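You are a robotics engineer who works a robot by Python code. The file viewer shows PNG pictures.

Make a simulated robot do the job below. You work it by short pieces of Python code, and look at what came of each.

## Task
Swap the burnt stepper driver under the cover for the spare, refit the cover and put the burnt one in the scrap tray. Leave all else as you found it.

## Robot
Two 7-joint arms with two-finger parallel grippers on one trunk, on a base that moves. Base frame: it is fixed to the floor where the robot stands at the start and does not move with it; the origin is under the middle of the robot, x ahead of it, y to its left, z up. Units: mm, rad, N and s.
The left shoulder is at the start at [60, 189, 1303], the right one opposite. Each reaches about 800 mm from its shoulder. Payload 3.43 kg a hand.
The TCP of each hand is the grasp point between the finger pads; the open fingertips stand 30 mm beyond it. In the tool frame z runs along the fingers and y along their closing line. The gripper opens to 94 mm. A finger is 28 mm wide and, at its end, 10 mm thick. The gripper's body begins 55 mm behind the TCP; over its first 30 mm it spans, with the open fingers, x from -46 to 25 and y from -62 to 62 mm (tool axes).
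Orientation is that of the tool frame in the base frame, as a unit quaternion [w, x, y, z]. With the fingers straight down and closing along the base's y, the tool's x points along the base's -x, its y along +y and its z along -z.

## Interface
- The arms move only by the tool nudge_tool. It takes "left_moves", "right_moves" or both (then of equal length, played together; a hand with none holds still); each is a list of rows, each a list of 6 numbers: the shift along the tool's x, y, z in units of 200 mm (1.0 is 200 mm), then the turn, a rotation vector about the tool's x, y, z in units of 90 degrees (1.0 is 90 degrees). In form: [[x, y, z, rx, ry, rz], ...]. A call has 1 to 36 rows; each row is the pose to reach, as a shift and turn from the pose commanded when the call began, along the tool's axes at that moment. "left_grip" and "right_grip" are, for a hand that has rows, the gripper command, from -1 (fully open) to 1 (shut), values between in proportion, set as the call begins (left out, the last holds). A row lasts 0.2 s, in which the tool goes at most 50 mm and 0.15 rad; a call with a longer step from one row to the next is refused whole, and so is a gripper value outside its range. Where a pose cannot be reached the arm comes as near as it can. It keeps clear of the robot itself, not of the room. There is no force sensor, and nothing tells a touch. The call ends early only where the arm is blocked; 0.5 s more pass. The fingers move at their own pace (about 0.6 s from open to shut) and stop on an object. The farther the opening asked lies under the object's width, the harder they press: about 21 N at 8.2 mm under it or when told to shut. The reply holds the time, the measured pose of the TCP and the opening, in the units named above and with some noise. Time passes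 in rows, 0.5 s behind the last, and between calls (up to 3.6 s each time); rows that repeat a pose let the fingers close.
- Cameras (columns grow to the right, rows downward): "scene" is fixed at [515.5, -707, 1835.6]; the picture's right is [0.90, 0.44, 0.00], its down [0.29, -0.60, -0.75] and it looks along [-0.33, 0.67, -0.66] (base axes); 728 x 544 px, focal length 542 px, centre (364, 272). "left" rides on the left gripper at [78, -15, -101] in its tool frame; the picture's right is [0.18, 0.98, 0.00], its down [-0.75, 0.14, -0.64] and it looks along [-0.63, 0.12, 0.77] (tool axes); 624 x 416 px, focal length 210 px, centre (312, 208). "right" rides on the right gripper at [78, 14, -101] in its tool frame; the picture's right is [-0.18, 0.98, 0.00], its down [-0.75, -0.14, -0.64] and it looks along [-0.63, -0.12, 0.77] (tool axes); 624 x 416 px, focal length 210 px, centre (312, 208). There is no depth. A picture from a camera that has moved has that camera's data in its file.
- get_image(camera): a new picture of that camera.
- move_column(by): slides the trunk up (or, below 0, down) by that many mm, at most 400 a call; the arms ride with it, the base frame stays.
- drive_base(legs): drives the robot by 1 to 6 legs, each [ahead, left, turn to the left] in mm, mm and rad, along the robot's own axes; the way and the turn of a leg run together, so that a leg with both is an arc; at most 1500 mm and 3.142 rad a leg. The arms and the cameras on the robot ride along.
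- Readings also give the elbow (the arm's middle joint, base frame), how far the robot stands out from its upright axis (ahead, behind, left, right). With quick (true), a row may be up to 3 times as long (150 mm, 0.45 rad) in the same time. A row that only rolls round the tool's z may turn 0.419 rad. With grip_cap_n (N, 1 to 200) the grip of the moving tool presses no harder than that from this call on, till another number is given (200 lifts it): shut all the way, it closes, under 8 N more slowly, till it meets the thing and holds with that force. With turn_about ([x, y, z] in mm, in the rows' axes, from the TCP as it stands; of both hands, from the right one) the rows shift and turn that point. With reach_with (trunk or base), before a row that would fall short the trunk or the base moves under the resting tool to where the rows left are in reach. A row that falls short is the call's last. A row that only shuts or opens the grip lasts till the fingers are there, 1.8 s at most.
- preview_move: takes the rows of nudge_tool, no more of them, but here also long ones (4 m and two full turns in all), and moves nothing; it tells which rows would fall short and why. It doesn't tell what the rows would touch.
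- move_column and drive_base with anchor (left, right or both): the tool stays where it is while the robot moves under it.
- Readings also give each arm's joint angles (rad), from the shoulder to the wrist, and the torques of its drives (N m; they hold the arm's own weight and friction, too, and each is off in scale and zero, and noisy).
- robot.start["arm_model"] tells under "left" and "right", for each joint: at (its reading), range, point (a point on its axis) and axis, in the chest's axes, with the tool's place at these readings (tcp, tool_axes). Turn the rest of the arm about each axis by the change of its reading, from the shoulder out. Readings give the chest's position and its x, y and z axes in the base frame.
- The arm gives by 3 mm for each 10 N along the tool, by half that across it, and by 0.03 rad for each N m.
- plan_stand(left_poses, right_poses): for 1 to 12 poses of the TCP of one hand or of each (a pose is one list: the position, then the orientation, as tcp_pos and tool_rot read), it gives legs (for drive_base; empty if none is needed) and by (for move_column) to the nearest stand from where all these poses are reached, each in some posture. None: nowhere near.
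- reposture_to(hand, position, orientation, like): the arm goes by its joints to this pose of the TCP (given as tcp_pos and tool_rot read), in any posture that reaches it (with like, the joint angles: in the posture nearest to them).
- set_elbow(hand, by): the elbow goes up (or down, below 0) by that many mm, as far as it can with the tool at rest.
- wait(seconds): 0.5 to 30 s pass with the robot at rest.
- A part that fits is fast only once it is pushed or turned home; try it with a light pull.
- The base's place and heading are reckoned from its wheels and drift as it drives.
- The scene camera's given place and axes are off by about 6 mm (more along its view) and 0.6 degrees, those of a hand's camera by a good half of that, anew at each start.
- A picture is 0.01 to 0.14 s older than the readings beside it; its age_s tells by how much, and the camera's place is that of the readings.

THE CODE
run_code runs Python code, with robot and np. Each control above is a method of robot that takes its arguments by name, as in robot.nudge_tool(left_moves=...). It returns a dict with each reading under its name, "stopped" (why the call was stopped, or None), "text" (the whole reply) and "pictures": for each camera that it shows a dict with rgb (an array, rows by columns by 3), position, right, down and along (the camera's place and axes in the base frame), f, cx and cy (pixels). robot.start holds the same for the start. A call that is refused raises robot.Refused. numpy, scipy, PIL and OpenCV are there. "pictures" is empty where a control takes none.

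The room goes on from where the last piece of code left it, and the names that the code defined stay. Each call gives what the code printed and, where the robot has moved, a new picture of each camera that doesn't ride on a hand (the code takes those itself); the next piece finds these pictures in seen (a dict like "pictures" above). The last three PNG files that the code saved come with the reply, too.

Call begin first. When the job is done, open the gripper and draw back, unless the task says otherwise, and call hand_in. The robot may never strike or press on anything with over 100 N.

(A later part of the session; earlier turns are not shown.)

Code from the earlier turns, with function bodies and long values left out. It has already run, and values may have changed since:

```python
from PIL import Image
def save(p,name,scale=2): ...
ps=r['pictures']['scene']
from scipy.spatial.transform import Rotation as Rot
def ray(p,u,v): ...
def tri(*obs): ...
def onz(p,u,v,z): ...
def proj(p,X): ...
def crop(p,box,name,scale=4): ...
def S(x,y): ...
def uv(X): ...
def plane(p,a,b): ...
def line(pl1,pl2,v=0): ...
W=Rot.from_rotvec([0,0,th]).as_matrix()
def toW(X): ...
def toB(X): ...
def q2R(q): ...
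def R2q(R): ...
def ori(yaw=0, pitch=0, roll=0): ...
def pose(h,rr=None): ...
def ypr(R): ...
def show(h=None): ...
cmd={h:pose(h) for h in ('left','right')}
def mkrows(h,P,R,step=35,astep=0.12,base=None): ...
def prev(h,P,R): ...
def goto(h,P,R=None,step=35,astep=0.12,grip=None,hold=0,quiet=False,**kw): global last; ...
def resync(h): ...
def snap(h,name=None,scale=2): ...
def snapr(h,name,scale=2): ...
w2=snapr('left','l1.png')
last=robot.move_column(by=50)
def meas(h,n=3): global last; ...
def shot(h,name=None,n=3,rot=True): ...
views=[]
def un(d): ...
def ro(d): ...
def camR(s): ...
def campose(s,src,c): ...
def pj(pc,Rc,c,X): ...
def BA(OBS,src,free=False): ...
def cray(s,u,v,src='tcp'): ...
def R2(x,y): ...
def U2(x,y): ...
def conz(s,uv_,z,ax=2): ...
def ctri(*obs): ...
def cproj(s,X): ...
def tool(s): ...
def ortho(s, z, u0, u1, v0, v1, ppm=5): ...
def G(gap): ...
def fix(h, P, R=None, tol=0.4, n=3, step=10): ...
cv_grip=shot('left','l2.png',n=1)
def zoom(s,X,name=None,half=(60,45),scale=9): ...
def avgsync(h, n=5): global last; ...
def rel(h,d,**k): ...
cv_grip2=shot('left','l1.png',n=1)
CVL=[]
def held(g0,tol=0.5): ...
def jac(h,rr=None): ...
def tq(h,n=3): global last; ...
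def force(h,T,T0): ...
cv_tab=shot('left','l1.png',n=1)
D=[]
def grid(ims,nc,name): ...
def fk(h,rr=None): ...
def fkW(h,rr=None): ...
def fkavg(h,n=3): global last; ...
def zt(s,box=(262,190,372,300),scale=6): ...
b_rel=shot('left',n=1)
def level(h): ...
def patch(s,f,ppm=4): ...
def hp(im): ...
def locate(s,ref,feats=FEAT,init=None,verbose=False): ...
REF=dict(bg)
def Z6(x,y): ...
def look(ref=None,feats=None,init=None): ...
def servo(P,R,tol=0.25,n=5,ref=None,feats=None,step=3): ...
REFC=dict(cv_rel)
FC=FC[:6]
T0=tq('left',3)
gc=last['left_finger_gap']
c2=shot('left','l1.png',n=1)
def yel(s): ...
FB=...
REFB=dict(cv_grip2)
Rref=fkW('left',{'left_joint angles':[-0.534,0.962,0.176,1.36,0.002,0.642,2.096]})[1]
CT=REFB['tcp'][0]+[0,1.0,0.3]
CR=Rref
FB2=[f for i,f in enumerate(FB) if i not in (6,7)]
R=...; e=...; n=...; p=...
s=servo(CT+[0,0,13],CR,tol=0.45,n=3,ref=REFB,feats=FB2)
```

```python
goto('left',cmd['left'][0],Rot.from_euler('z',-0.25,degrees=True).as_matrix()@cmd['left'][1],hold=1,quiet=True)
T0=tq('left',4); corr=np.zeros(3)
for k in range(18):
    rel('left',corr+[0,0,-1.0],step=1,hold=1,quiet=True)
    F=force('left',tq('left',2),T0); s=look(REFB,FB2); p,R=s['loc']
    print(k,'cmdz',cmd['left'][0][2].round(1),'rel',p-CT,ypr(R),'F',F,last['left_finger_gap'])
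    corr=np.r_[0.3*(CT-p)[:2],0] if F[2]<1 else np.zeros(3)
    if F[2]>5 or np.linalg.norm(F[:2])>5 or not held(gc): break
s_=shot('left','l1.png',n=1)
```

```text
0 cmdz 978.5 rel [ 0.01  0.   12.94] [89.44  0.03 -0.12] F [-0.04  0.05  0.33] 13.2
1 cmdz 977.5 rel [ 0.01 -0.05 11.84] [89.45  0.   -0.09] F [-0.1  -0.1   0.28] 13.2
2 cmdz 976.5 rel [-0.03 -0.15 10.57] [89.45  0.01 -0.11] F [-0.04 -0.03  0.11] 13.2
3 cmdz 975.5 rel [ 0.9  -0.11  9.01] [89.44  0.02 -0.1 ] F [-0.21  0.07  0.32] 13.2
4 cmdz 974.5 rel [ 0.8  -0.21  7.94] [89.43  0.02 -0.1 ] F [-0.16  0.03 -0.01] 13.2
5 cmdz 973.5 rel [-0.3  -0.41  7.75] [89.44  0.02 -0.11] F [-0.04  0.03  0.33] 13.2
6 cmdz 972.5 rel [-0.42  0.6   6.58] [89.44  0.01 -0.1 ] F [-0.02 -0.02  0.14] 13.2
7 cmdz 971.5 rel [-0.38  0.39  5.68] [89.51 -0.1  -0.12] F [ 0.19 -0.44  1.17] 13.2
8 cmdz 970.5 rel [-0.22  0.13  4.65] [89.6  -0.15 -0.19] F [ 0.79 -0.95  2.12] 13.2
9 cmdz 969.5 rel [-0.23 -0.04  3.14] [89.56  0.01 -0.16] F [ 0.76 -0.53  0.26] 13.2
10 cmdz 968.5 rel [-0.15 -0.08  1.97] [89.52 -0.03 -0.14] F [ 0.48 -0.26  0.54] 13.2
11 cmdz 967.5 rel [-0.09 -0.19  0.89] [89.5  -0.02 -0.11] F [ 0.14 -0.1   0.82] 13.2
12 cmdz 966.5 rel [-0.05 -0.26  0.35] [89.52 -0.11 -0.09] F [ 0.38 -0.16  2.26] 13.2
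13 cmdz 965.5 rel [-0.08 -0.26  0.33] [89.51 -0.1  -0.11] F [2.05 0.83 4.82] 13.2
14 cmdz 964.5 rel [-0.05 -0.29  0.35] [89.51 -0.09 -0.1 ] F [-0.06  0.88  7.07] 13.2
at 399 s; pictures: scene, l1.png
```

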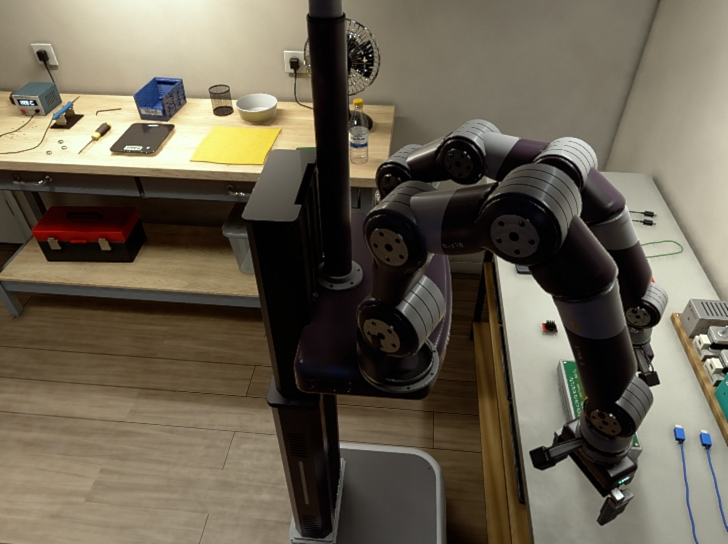

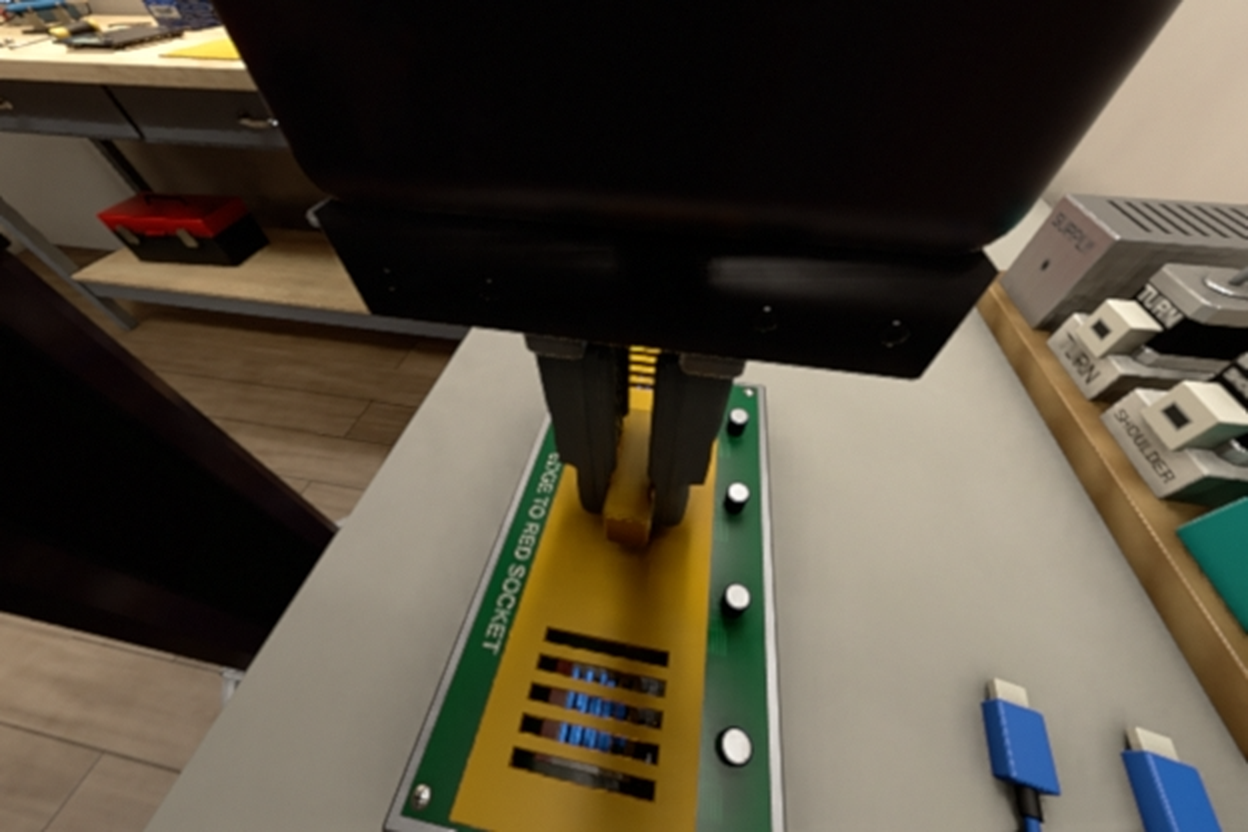

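```python
import io,contextlib
def relq(d,**k):
    with contextlib.redirect_stdout(io.StringIO()): rel('left',d,quiet=True,**k)
    if last['stopped']: print('STOPPED',last['stopped'])
for k in range(5):
    relq([0,0,-1.0],step=1,hold=1)
    F=force('left',tq('left',2),T0); s=look(REFB,FB2); p,R=s['loc']; print('cmdz',cmd['left'][0][2].round(1),'rel',p-CT,'F',F,last['left_finger_gap'])
    if F[2]>19: break
relq([0,0,966.8-cmd['left'][0][2]],step=1,hold=1)
for k in range(7):
    F=force('left',tq('left',3),T0); s=look(REFB,FB2); p,R=s['loc']; print('cmdz',cmd['left'][0][2].round(1),'rel',p-CT,'F',F,last['left_finger_gap'])
    if F[2]<-2 or (p-CT)[2]>1.3: break
    relq([0,0,0.5],step=1,hold=1)
```

```text
cmdz 963.5 rel [-0.02 -0.26  0.32] F [-1.18  1.51 12.54] 13.2
cmdz 962.5 rel [-0.04 -0.24  0.33] F [-1.63 -0.98 12.51] 13.2
cmdz 961.5 rel [-0.05 -0.24  0.31] F [-1.69 -0.67 14.97] 13.2
cmdz 960.5 rel [-0.04 -0.2   0.25] F [-2.1  -0.17 17.97] 13.2
cmdz 959.5 rel [-0.06 -0.22  0.22] F [-2.21  2.16 20.26] 13.2
cmdz 966.8 rel [-0.05 -0.24  0.27] F [-0.33 -0.17  0.28] 13.2
cmdz 967.3 rel [-0.02 -0.28  0.32] F [-2.45 -0.29 -0.56] 13.2
cmdz 967.8 rel [-0.01 -0.27  0.31] F [-2.48 -0.8  -3.24] 13.2
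at 410 s; pictures: scene
```

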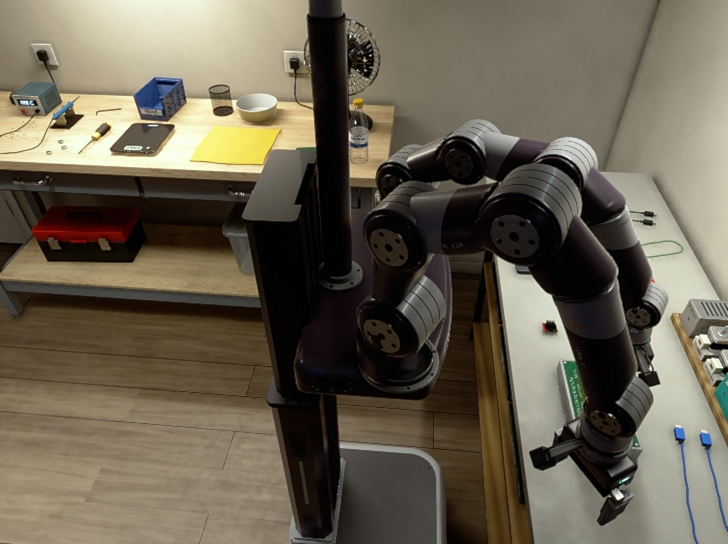

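```python
relq([0,0,963.5-cmd['left'][0][2]],step=1,hold=2); print(force('left',tq('left',2),T0))
relq([0,0,3.2],step=1,hold=1); print(force('left',tq('left',2),T0))
rel('left',[0,0,0],grip=G(45),hold=5)
rel('left',[0,0,45],step=6,hold=1)
goto('left',[690,-126,1010],ori(0),grip=-1,hold=1); f1=shot('left',n=1)
goto('left',[560,-126,1030],ori(0,10),quiet=True)
goto('left',[560,-126,997],ori(0,20),hold=1); f2=shot('left','l1.png',n=1)
Image.fromarray(np.vstack([ortho(s,935,600,700,-240,-25) for s in (views[1],f1)])).save('o.png')
grid([zoom(s,[642,-133,915],half=(115,60),scale=5) for s in (w2,f2)],1,'z.png')
# scrap tray corners (rim)
print(ctri((views[1],R2(192,294)),(D[0],R2(200,249))), ctri((views[1],R2(234,377)),(D[0],R2(245,322))))
for z in (880,884):
    print([conz(views[1],R2(*q),z) for q in ((103,354),(192,294),(304,307),(234,377))])
```

```text
[-1.91  1.33  8.77]
[-0.11  0.24  1.06]
left [ 642.5 -131.7  967.5] ypr [89.46  0.12  0.23] gap 45.3 q [-0.534, 0.923, 0.325, 1.248, 0.0, 0.644, 2.089] tq [0.67, -21.11, -11.98, -5.22, -0.04, -0.09, -0.06]
left [ 643.9 -132.4 1013.2] ypr [89.46  0.12  0.23] gap 45.3 q [-0.534, 0.826, 0.305, 1.293, 0.0, 0.717, 2.089] tq [0.91, -20.13, -12.42, -6.13, -0.02, -0.01, -0.1]
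left [ 691.4 -125.3 1011.4] ypr [ 0.21 -0.07  0.25] gap 94.0 q [-0.475, 0.983, 0.222, 1.087, -0.003, 0.853, 0.475] tq [0.94, -21.78, -12.92, -6.66, 0.03, 0.02, -0.01]
left [ 562.3 -124.9  996.6] ypr [ 0.3  19.75  0.59] gap 94.0 q [-0.737, 0.342, 0.93, 1.457, -0.99, 0.283, 1.679] tq [0.29, -15.63, -11.16, -4.74, -0.14, -0.03, -0.06]
(array([854.71, 288.98, 902.68]), array([0.89, 0.89])) (array([774.65, 178.83, 898.7 ]), array([0.48, 0.48]))
[array([793.61, 334.9 , 880.  ]), array([881.07, 333.41, 880.  ]), array([881.1, 213.6, 880. ]), array([788.89, 207.19, 880.  ])]
[array([790.47, 326.78, 884.  ]), array([876.42, 325.31, 884.  ]), array([876.45, 207.57, 884.  ]), array([785.83, 201.27, 884.  ])]
at 424 s; pictures: scene, l1.png, o.png, z.png
```

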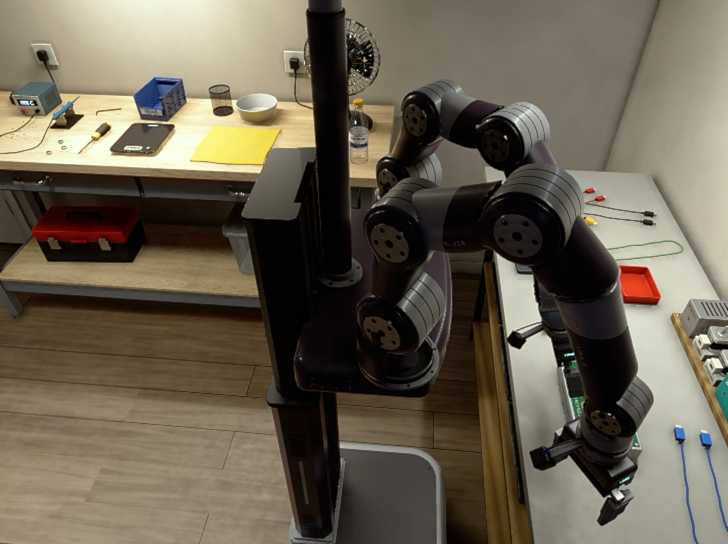

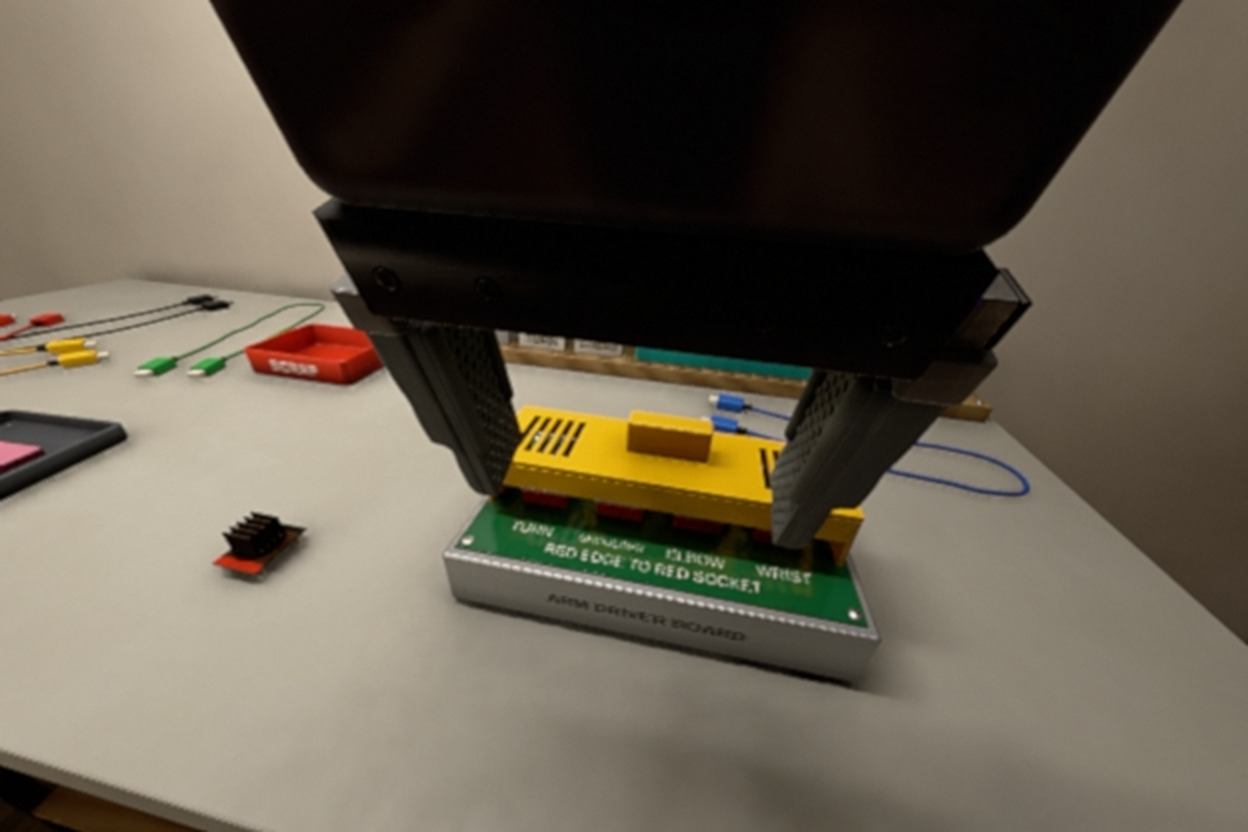

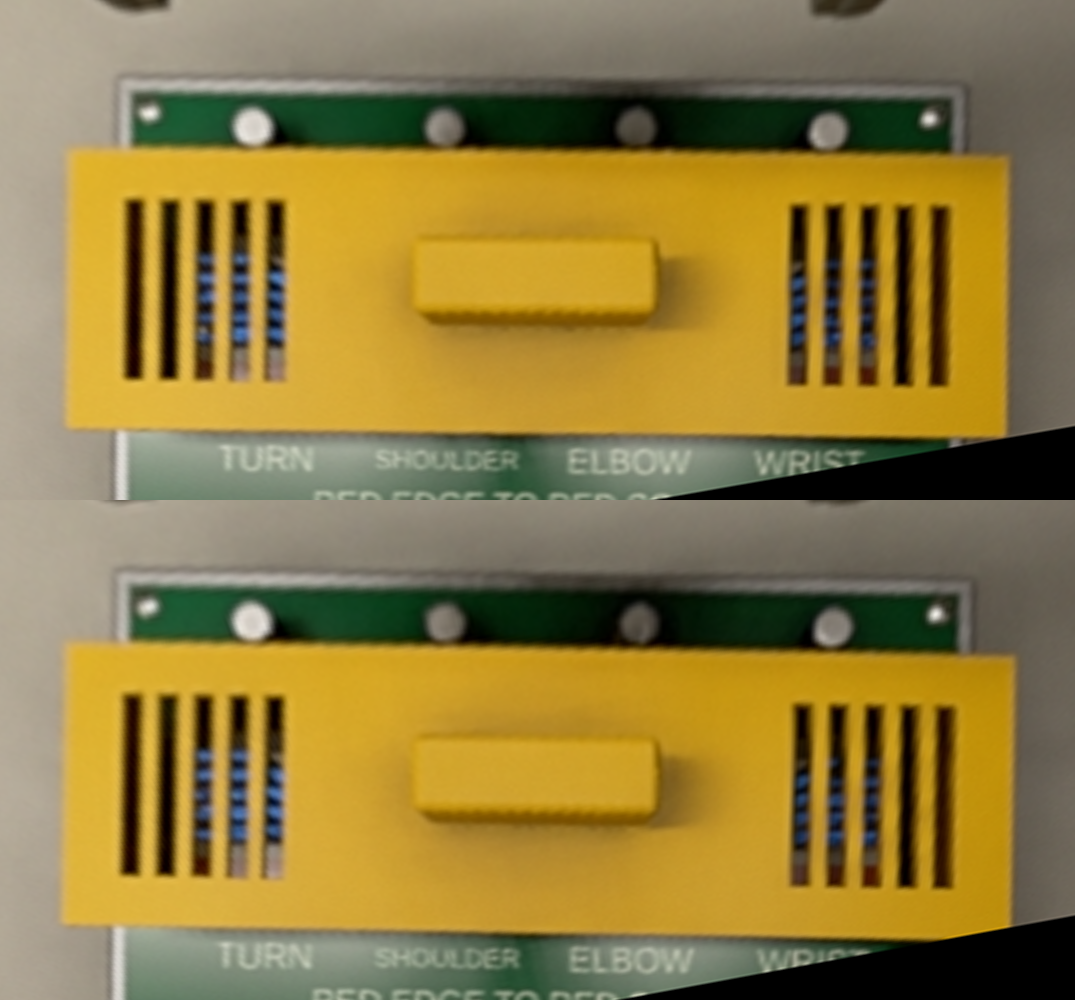

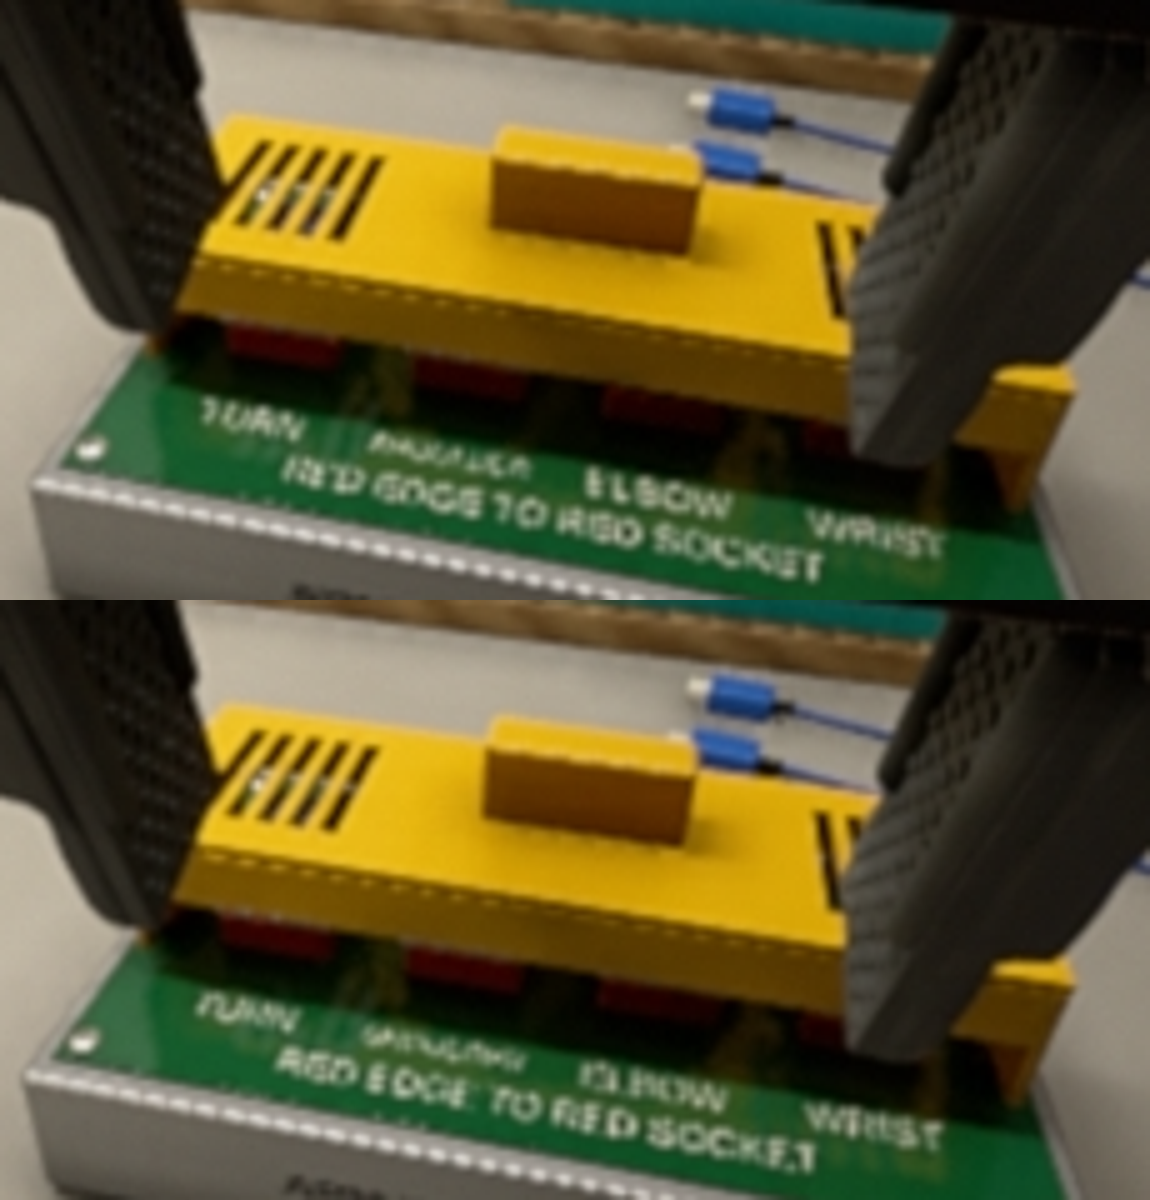

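```python
goto('left',[575,20,1010],ori(30,0),quiet=True,grip=G(38))
goto('left',[585,90,960],ori(89.7),hold=1)
goto('left',[585,90,925],step=8,hold=1); s=shot('left',n=1)
off=pose('left')[0]-cmd['left'][0]; print(off)
T0=tq('left',2)
goto('left',np.array([586,91.3,904])-off,step=4,hold=2); s2=shot('left',n=1); print(force('left',tq('left',2),T0))
grid([zt(b_rel),zt(s2)],2,'z.png')
for P,R in (([830,265,905],ori(0,0)),([830,265,905],ori(0,12)),([830,265,905],ori(0,20))):
    print(robot.plan_stand(left_poses=[[*map(float,toB(P)),*map(float,R2q(W@R))],[*map(float,toB(np.array(P)+[0,0,60])),*map(float,R2q(W@R))]])['text'])
```

```text
left [585.1  90.  961.9] ypr [90.13  0.44  0.17] gap 38.2 q [-0.063, 0.684, 0.442, 1.777, -0.021, 0.243, 1.648] tq [0.67, -16.75, -9.76, -2.99, -0.06, -0.08, -0.07]
left [584.9  90.6 926.1] ypr [89.97  0.25  0.04] gap 38.2 q [-0.063, 0.782, 0.466, 1.709, -0.026, 0.187, 1.653] tq [0.74, -18.03, -9.42, -2.14, 0.0, -0.1, -0.08]
[-0.2   0.64  1.3 ]
left [586.   89.8 906. ] ypr [90.13  0.28  0.2 ] gap 38.2 q [-0.061, 0.848, 0.475, 1.66, -0.03, 0.162, 1.656] tq [0.24, -18.37, -9.52, -2.08, -0.09, -0.11, -0.09]
[0.04 0.42 0.21]
legs: [[75.0, 150.0, 0.0], [0.0, 0.0, -0.262]]
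by: -100.0
legs: [[75.0, 75.0, 0.0], [0.0, 0.0, -0.262]]
by: 0.0
legs: [[75.0, 75.0, 0.0]]
by: -100.0
at 434 s; pictures: scene, z.png
```

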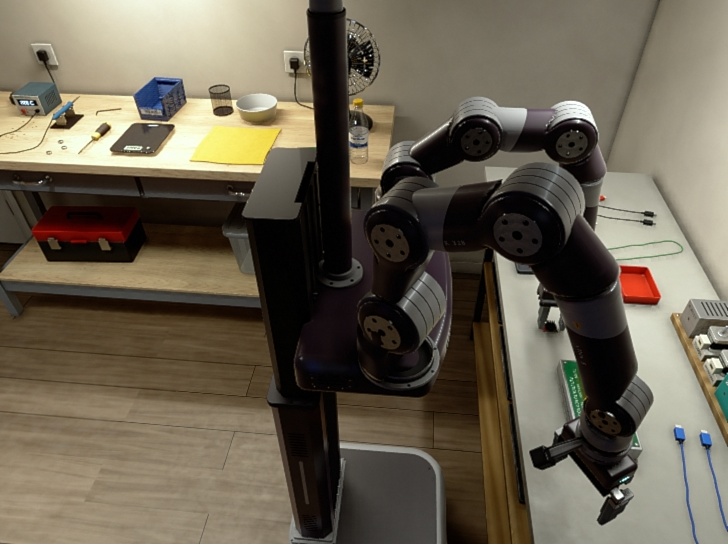

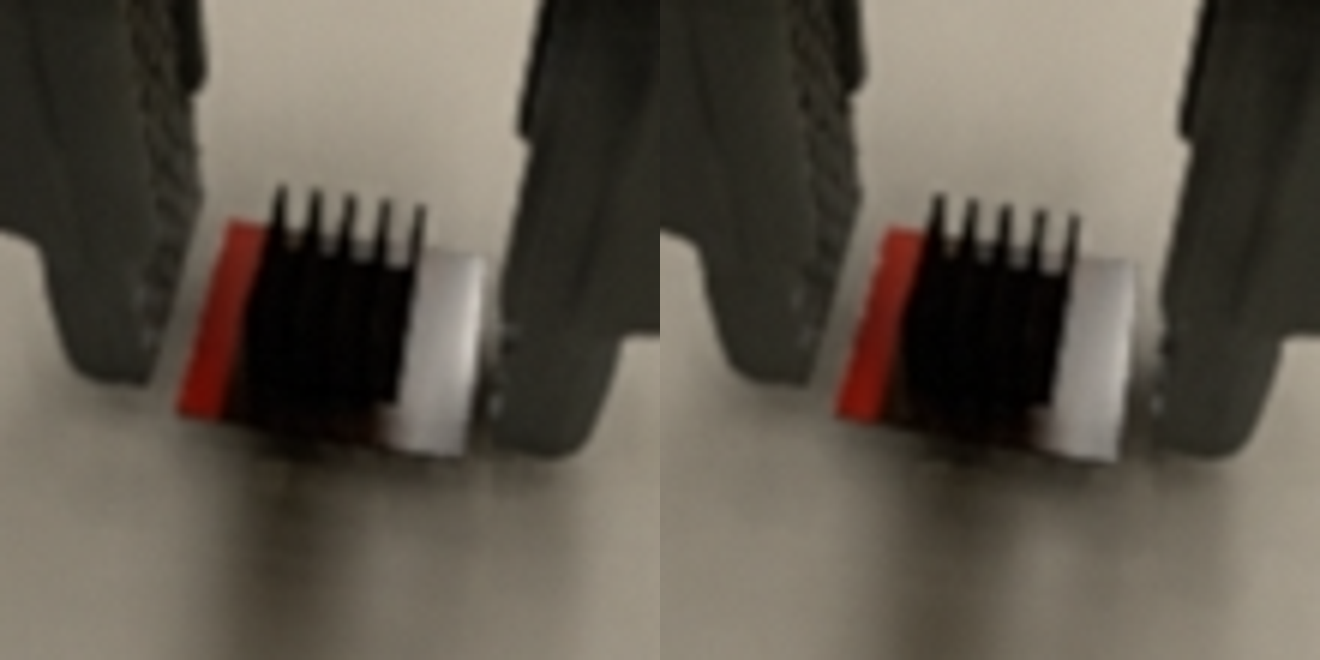

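```python
P0=cmd['left'][0].copy()
goto('left',P0+[0,-4.5,4],ori(89.7,12),step=3,astep=0.05,hold=1); T0=tq('left',2)
rel('left',[0,0,-3],step=1,hold=1); print(force('left',tq('left',2),T0))
s1=shot('left',n=1)
rel('left',[0,0,0],grip=1,hold=6); gb=last['left_finger_gap']; BP=cmd['left']
for dz in (4,10,16):
    rel('left',[0,0,dz],step=2,hold=1,quiet=True)
    if not held(gb): break
s2=shot('left',n=1); grid([zt(s1),zt(s2)],2,'z.png'); show('left')
```

```text
left [586.7  86.5 908.8] ypr [90.22 12.22  0.15] gap 38.2 q [-0.188, 0.77, 0.646, 1.51, -0.7, 0.332, 2.435] tq [0.38, -16.97, -10.32, -2.79, -0.11, 0.17, -0.08]
left [585.9  86.4 905.3] ypr [90.22 12.22  0.15] gap 38.2 q [-0.192, 0.775, 0.651, 1.503, -0.705, 0.328, 2.442] tq [0.43, -17.09, -10.28, -2.83, -0.04, 0.15, -0.09]
[ 0.03  0.1  -0.1 ]
left [586.   86.8 905.6] ypr [90.22 12.22  0.15] gap 16.9 q [-0.192, 0.775, 0.649, 1.504, -0.703, 0.33, 2.44] tq [0.9, -17.47, -9.96, -2.66, -0.09, 0.12, -0.09]
left [585.5  85.4 936.1] ypr [90.22 12.22  0.15] gap 16.9 q [-0.192, 0.696, 0.618, 1.58, -0.642, 0.356, 2.377] tq [0.65, -17.34, -9.99, -2.91, -0.08, 0.11, -0.09]
at 444 s; pictures: scene, z.png
```

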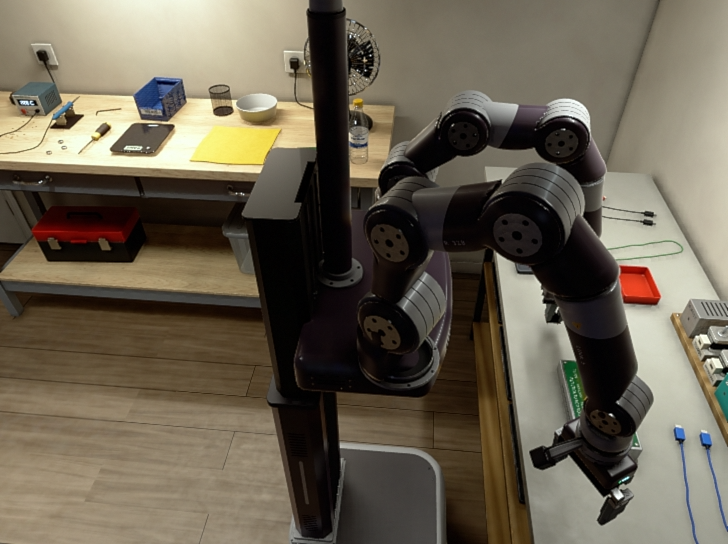

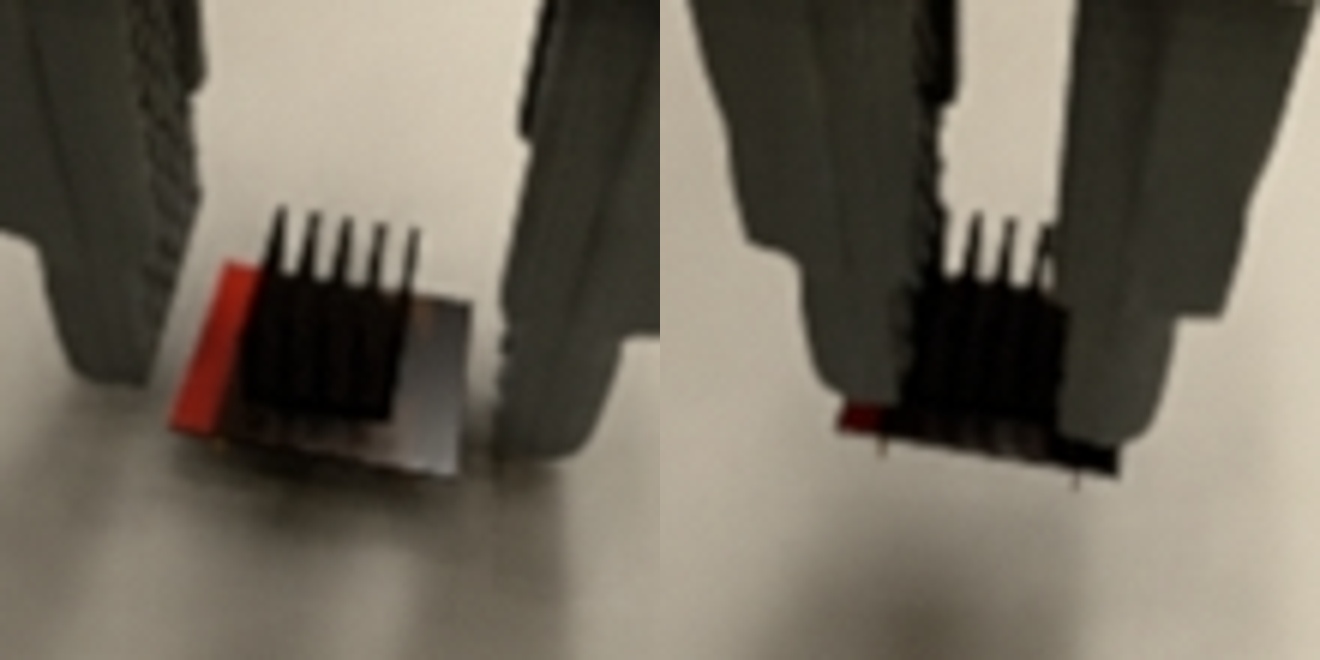

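```python
goto('left',[620,100,960],ori(0,12),step=10,astep=0.09,hold=1); held(gb)
resync('right'); goto('right',[480,-420,1130],ori(0,0),quiet=True)
if held(gb):
    last=robot.drive_base(legs=[[40,130,0]]); print(last['text']); resync('left'); resync('right'); show(); held(gb)
    print(prev('left',[826,270,950],ori(0,12))); print(prev('left',[826,270,905],ori(0,12)))
    s=shot('left','l1.png',n=1)
```

```text
left [621.   99.3 961.7] ypr [ 0.04 11.96  0.47] gap 16.9 q [-0.038, 0.681, 0.456, 1.792, -1.344, 0.016, 1.377] tq [0.74, -17.1, -9.9, -2.9, 0.01, -0.07, -0.02]
time: 451.2
left_tcp_pos: [543.1, 441.4, 962.3]
left_tool_rot: [0.102, -0.174, 0.979, 0.021]
left_finger_gap: 16.9
left_joint angles: [-0.04, 0.677, 0.489, 1.763, -1.344, 0.016, 1.382]
left_joint torques: [0.52, -17.39, -9.93, -3.16, -0.1, -0.19, -0.03]
left_elbow: [414.8, 392.9, 1420.5]
right_tcp_pos: [586.0, -94.0, 1130.5]
right_tool_rot: [-0.001, -0.171, 0.985, -0.001]
right_finger_gap: 94.2
right_joint angles: [0.55, -0.11, 0.726, 1.89, 0.0, 0.635, -0.539]
right_joint torques: [0.55, -7.85, -8.64, -3.4, -0.03, -0.05, 0.01]
right_elbow: [400.8, -56.6, 1533.4]
trunk travel left (down, up): [-838.0, 152.0]
robot x, y, heading: [180.7, 122.1, 0.352]
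stands out: [487.0, 257.0, 258.0, 402.0]
chest position: [181.1, 120.1, 1264.9]
chest axes: [[0.9383, 0.3458, -0.0019], [-0.3458, 0.9383, -0.0009], [0.0015, 0.0016, 1.0]]
left [660.6 231.1 962.3] ypr [ 0.3  11.95  0.33] gap 16.9 q [-0.04, 0.677, 0.489, 1.763, -1.344, 0.016, 1.382] tq [0.52, -17.39, -9.93, -3.16, -0.1, -0.19, -0.03]
right [ 519.4 -287.2 1130.5] ypr [-0.13 -0.13 -0.09] gap 94.2 q [0.55, -0.11, 0.726, 1.89, 0.0, 0.635, -0.539] tq [0.55, -7.85, -8.64, -3.4, -0.03, -0.05, 0.01]
every row is in reach
every row is in reach
at 452 s; pictures: scene, l1.png
```

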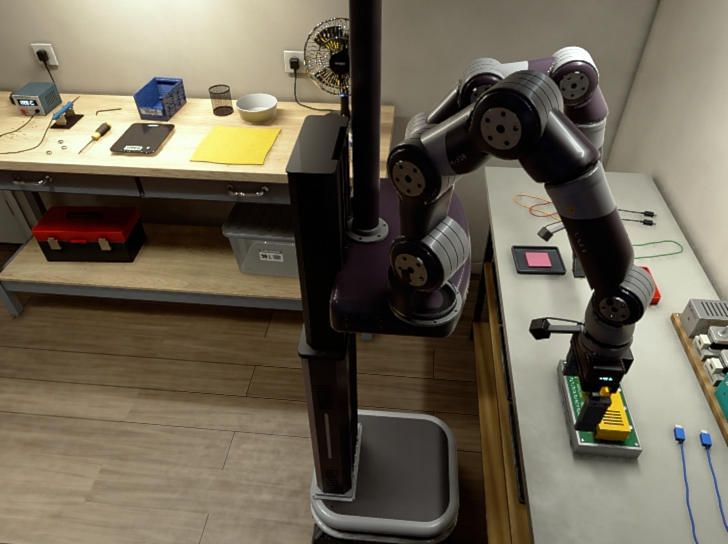

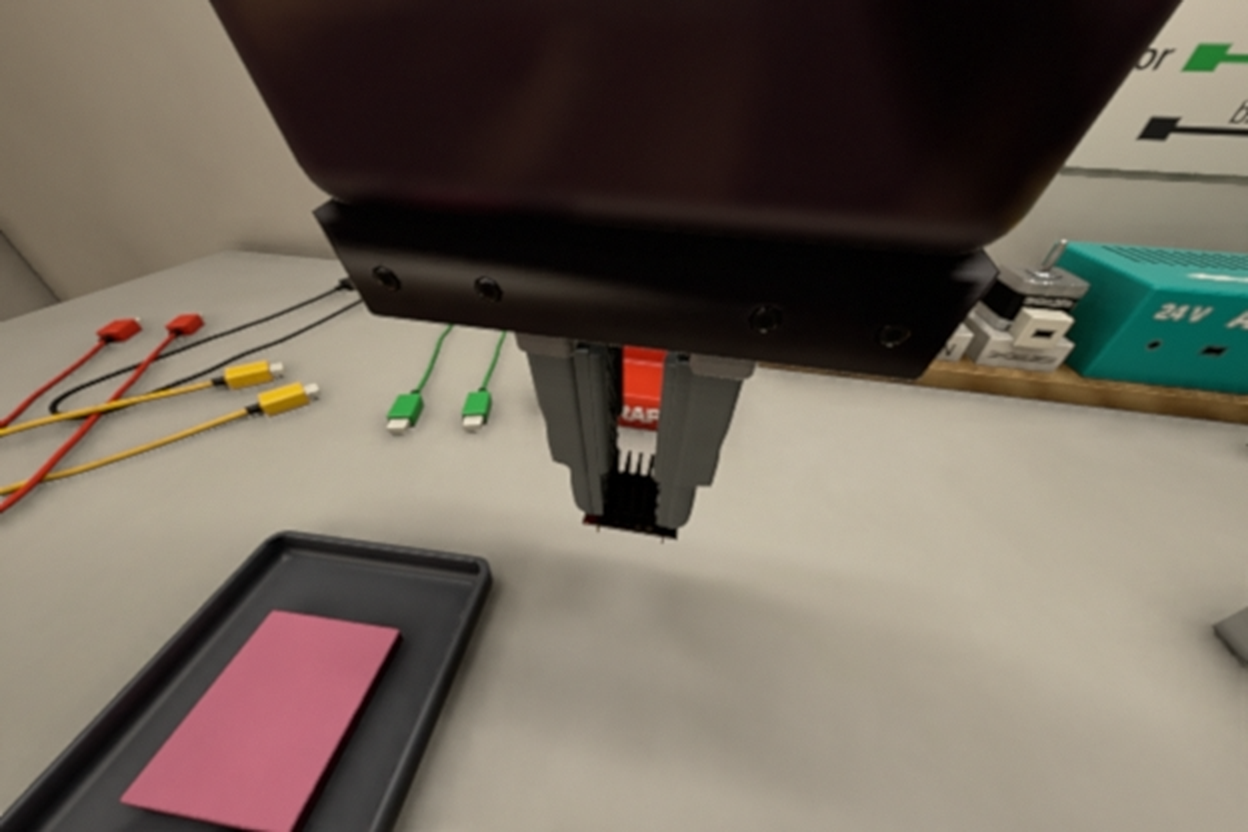

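```python
goto('left',[826,270,960],ori(0,12),step=8,hold=1); held(gb)
s=shot('left','l1.png',n=1)
Image.fromarray(ortho(s,882,760,920,180,360,4)).save('o.png')
```

```text
left [824.5 266.8 958.3] ypr [ 0.07 11.91  0.13] gap 16.9 q [0.045, 1.382, -0.291, 1.344, 0.016, 0.499, -0.063] tq [0.7, -23.99, -12.43, -5.88, -0.03, -0.27, -0.09]
at 457 s; pictures: scene, l1.png, o.png
```

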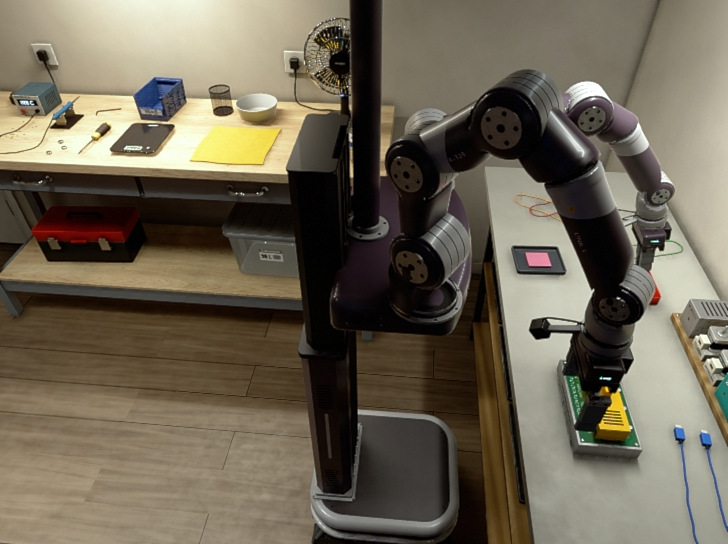

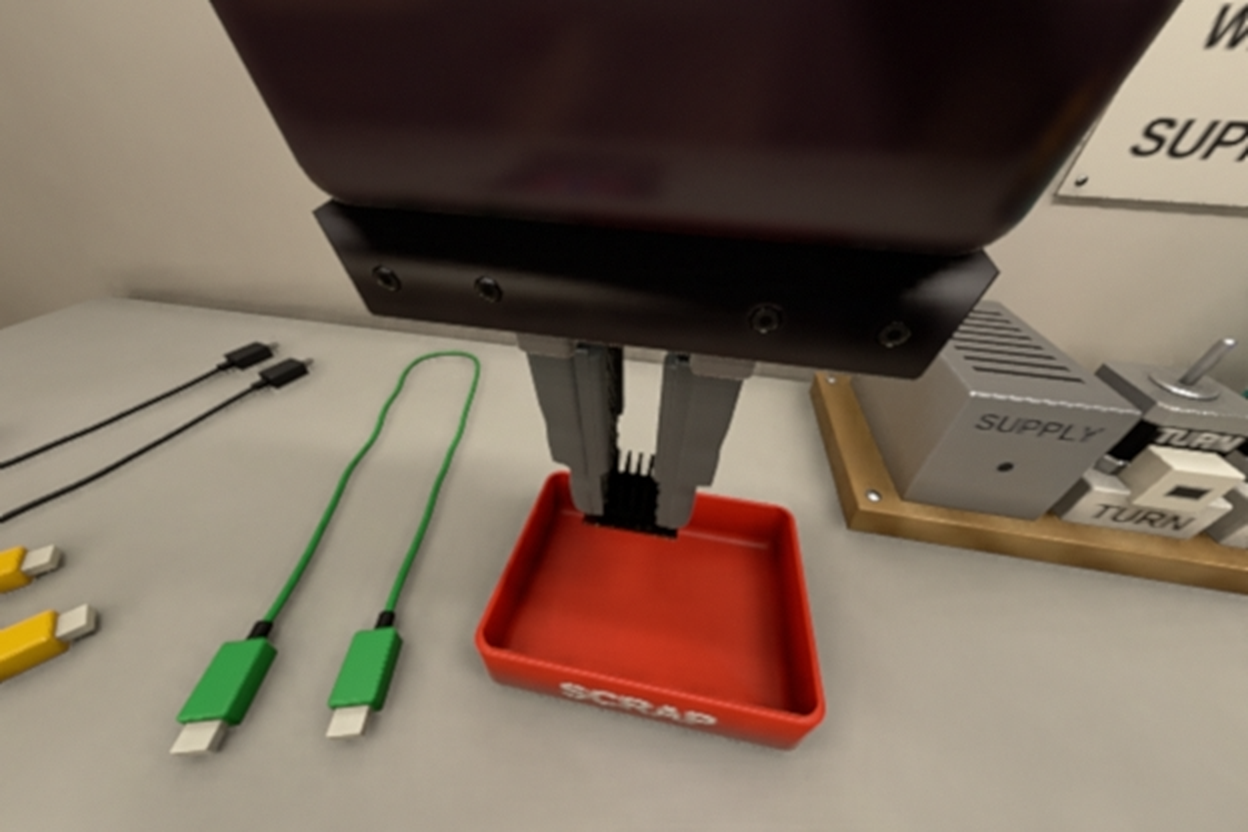

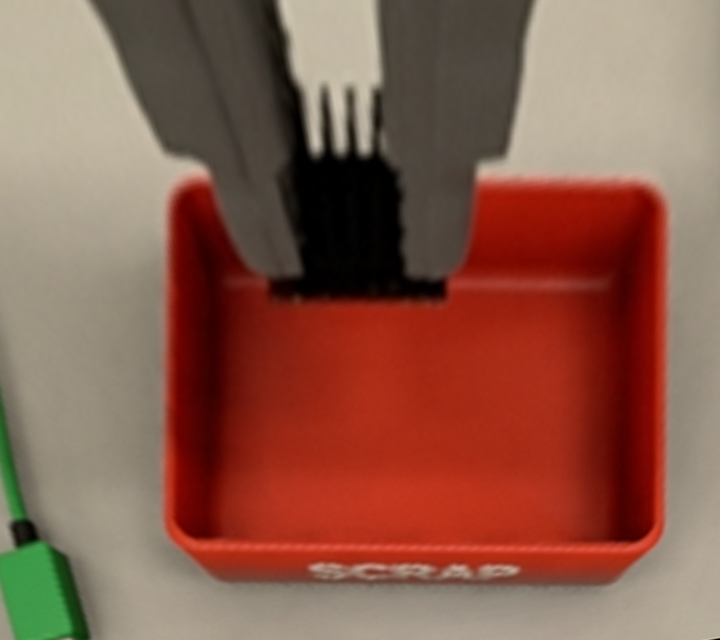

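```python
goto('left',[824.5,260,935],step=5,hold=1,quiet=True)
goto('left',[824.5,260,920],step=3,hold=1); T0=tq('left',3); touched=False
for z in np.arange(918.5,903,-1.2):
    goto('left',[824.5,260,z],step=1.5,hold=1,quiet=True); F=force('left',tq('left',2),T0)
    print(round(z,1),pose('left')[0],F,last['left_finger_gap'])
    if F[2]>1.8: touched=True; break
if touched:
    rel('left',[0,0,0.8],hold=1,quiet=True)
    rel('left',[0,0,0],grip=G(42),hold=5)
    rel('left',[-6,0,60],step=8,hold=1)
s=shot('left','l1.png',n=1)
```

```text
left [823.6 258.2 919.5] ypr [ 0.07 11.91  0.13] gap 16.9 q [0.028, 1.468, -0.267, 1.271, 0.007, 0.459, -0.04] tq [0.63, -24.25, -12.29, -5.32, -0.03, -0.3, -0.11]
918.5 [823.91 257.97 917.6 ] [-0.06 -0.29 -0.04] 16.9
917.3 [824.28 257.2  916.1 ] [-0.07 -0.11 -0.14] 16.9
916.1 [823.37 258.8  915.4 ] [-0.06 -0.37  0.03] 16.9
914.9 [823.83 258.32 914.8 ] [-0.13 -0.1   0.07] 16.9
913.7 [824.4  258.43 914.1 ] [-0.09 -0.06 -0.01] 16.9
912.5 [824.24 258.28 913.3 ] [-0.04 -0.29 -0.2 ] 16.9
911.3 [823.13 258.14 910.  ] [-0.07 -0.09  0.03] 16.9
910.1 [823.15 259.09 910.  ] [-0.45  0.28  3.4 ] 16.9
left [825.1 258.  910.4] ypr [ 0.07 11.79  0.15] gap 41.9 q [0.028, 1.492, -0.262, 1.244, 0.007, 0.457, -0.04] tq [0.51, -23.71, -12.57, -5.61, -0.05, -0.23, -0.12]
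left [819.6 259.1 968.2] ypr [ 0.07 11.91  0.13] gap 41.9 q [0.03, 1.321, -0.26, 1.388, 0.007, 0.483, -0.04] tq [0.45, -22.76, -12.44, -5.68, -0.08, -0.26, -0.02]
at 474 s; pictures: scene, l1.png
```

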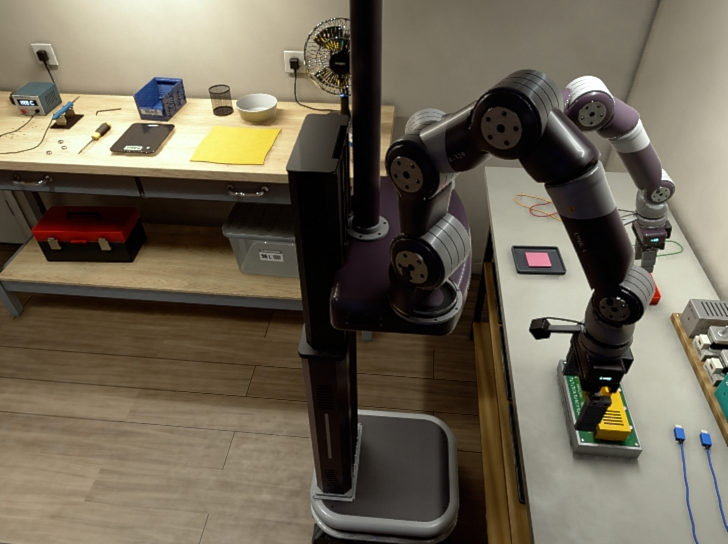

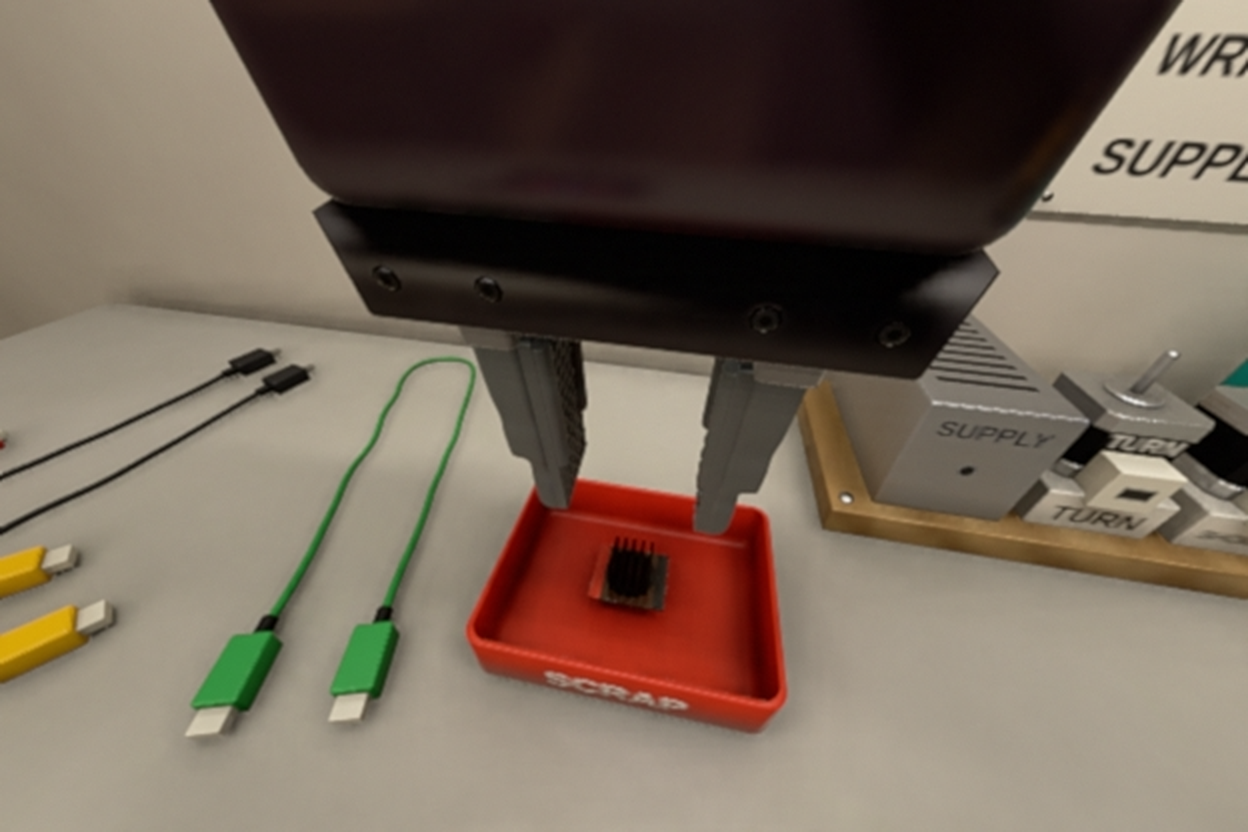

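```python
goto('left',[660,260,1120],ori(0,0),grip=-1,step=25)
last=robot.drive_base(legs=[[-200,0,0]]); resync('left'); resync('right'); show()
last=robot.wait(seconds=2)
fs=robot.get_image(camera='scene')['pictures']['scene']
box=(470,160,728,544)
grid([Image.fromarray(p['rgb']).crop(box).resize((645,960),Image.BICUBIC) for p in (ps,fs)],2,'z.png')
```

```text
left [ 659.1  258.8 1119.5] ypr [ 0.32  0.21 -0.15] gap 94.2 q [0.044, 0.677, -0.213, 2.037, 0.003, 0.639, -0.049] tq [0.44, -16.2, -9.95, -5.62, -0.05, -0.05, -0.06]
left [ 456.2  259.1 1119.1] ypr [ 0.57  0.09 -0.13] gap 94.2 q [0.044, 0.679, -0.213, 2.033, 0.003, 0.642, -0.049] tq [0.58, -15.82, -9.53, -5.71, -0.02, 0.03, -0.07]
right [ 319.9 -290.  1129.8] ypr [ 0.1  -0.23  0.04] gap 94.2 q [0.55, -0.133, 0.789, 1.852, 0.0, 0.634, -0.539] tq [-0.34, -7.1, -8.81, -4.23, -0.07, 0.09, 0.06]
at 480 s; pictures: scene, z.png
```

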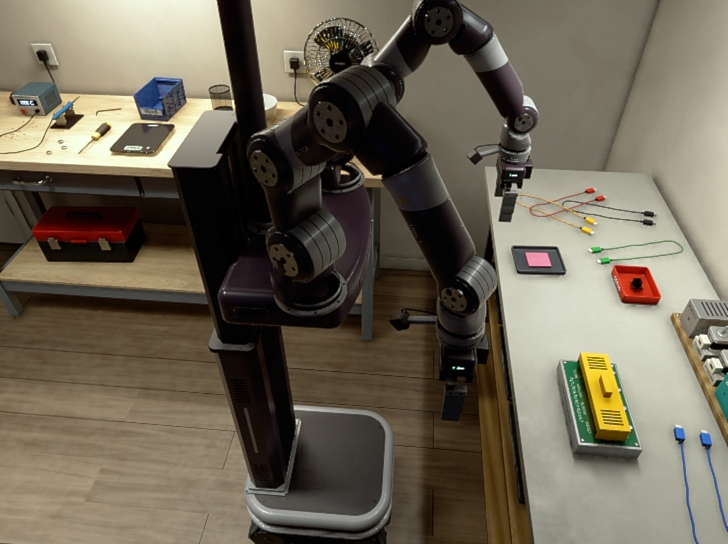

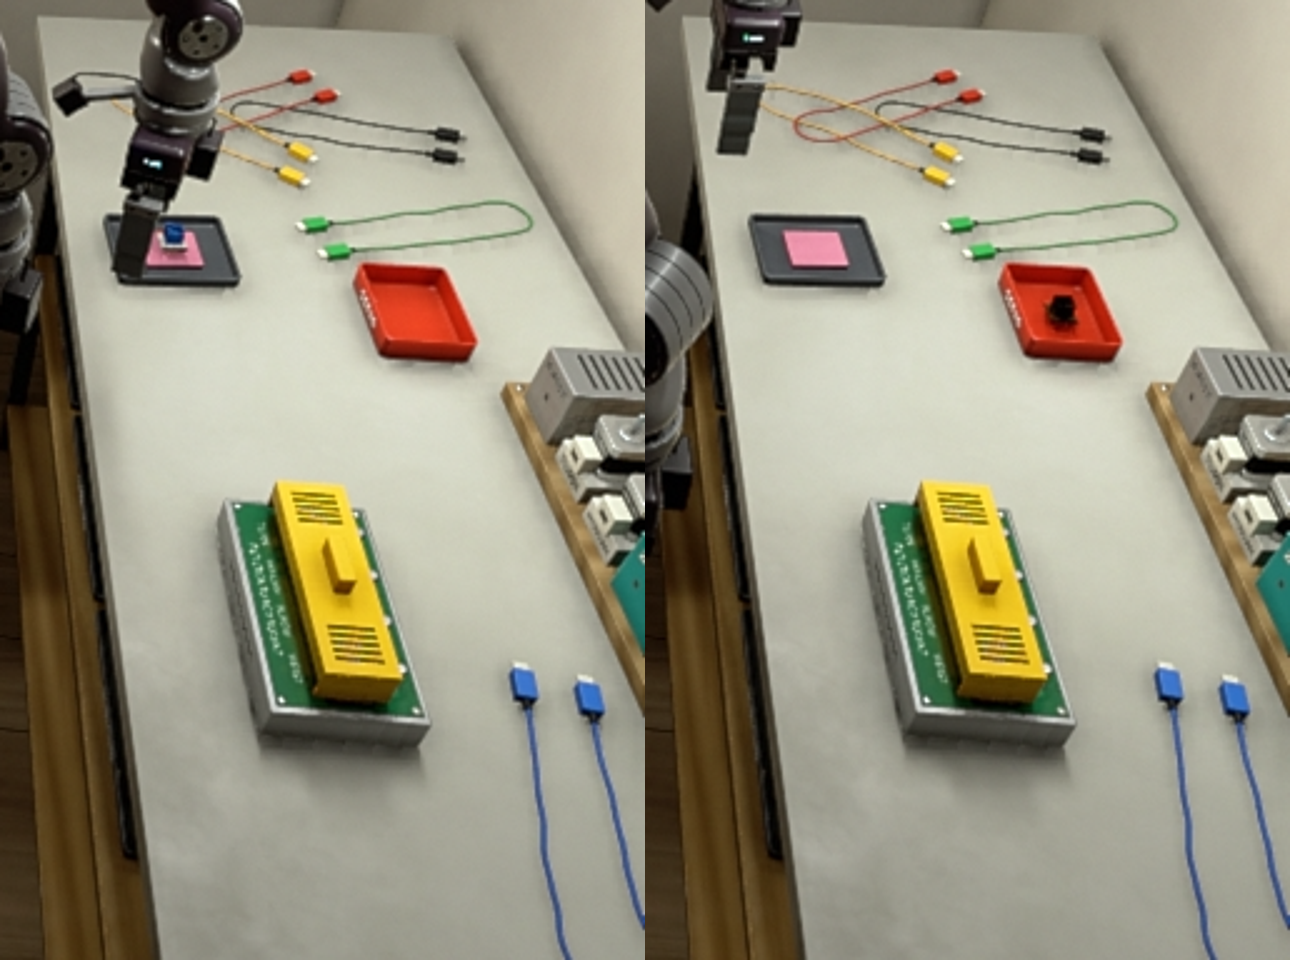

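Request:
hand_in()

```text
Handed in.
```

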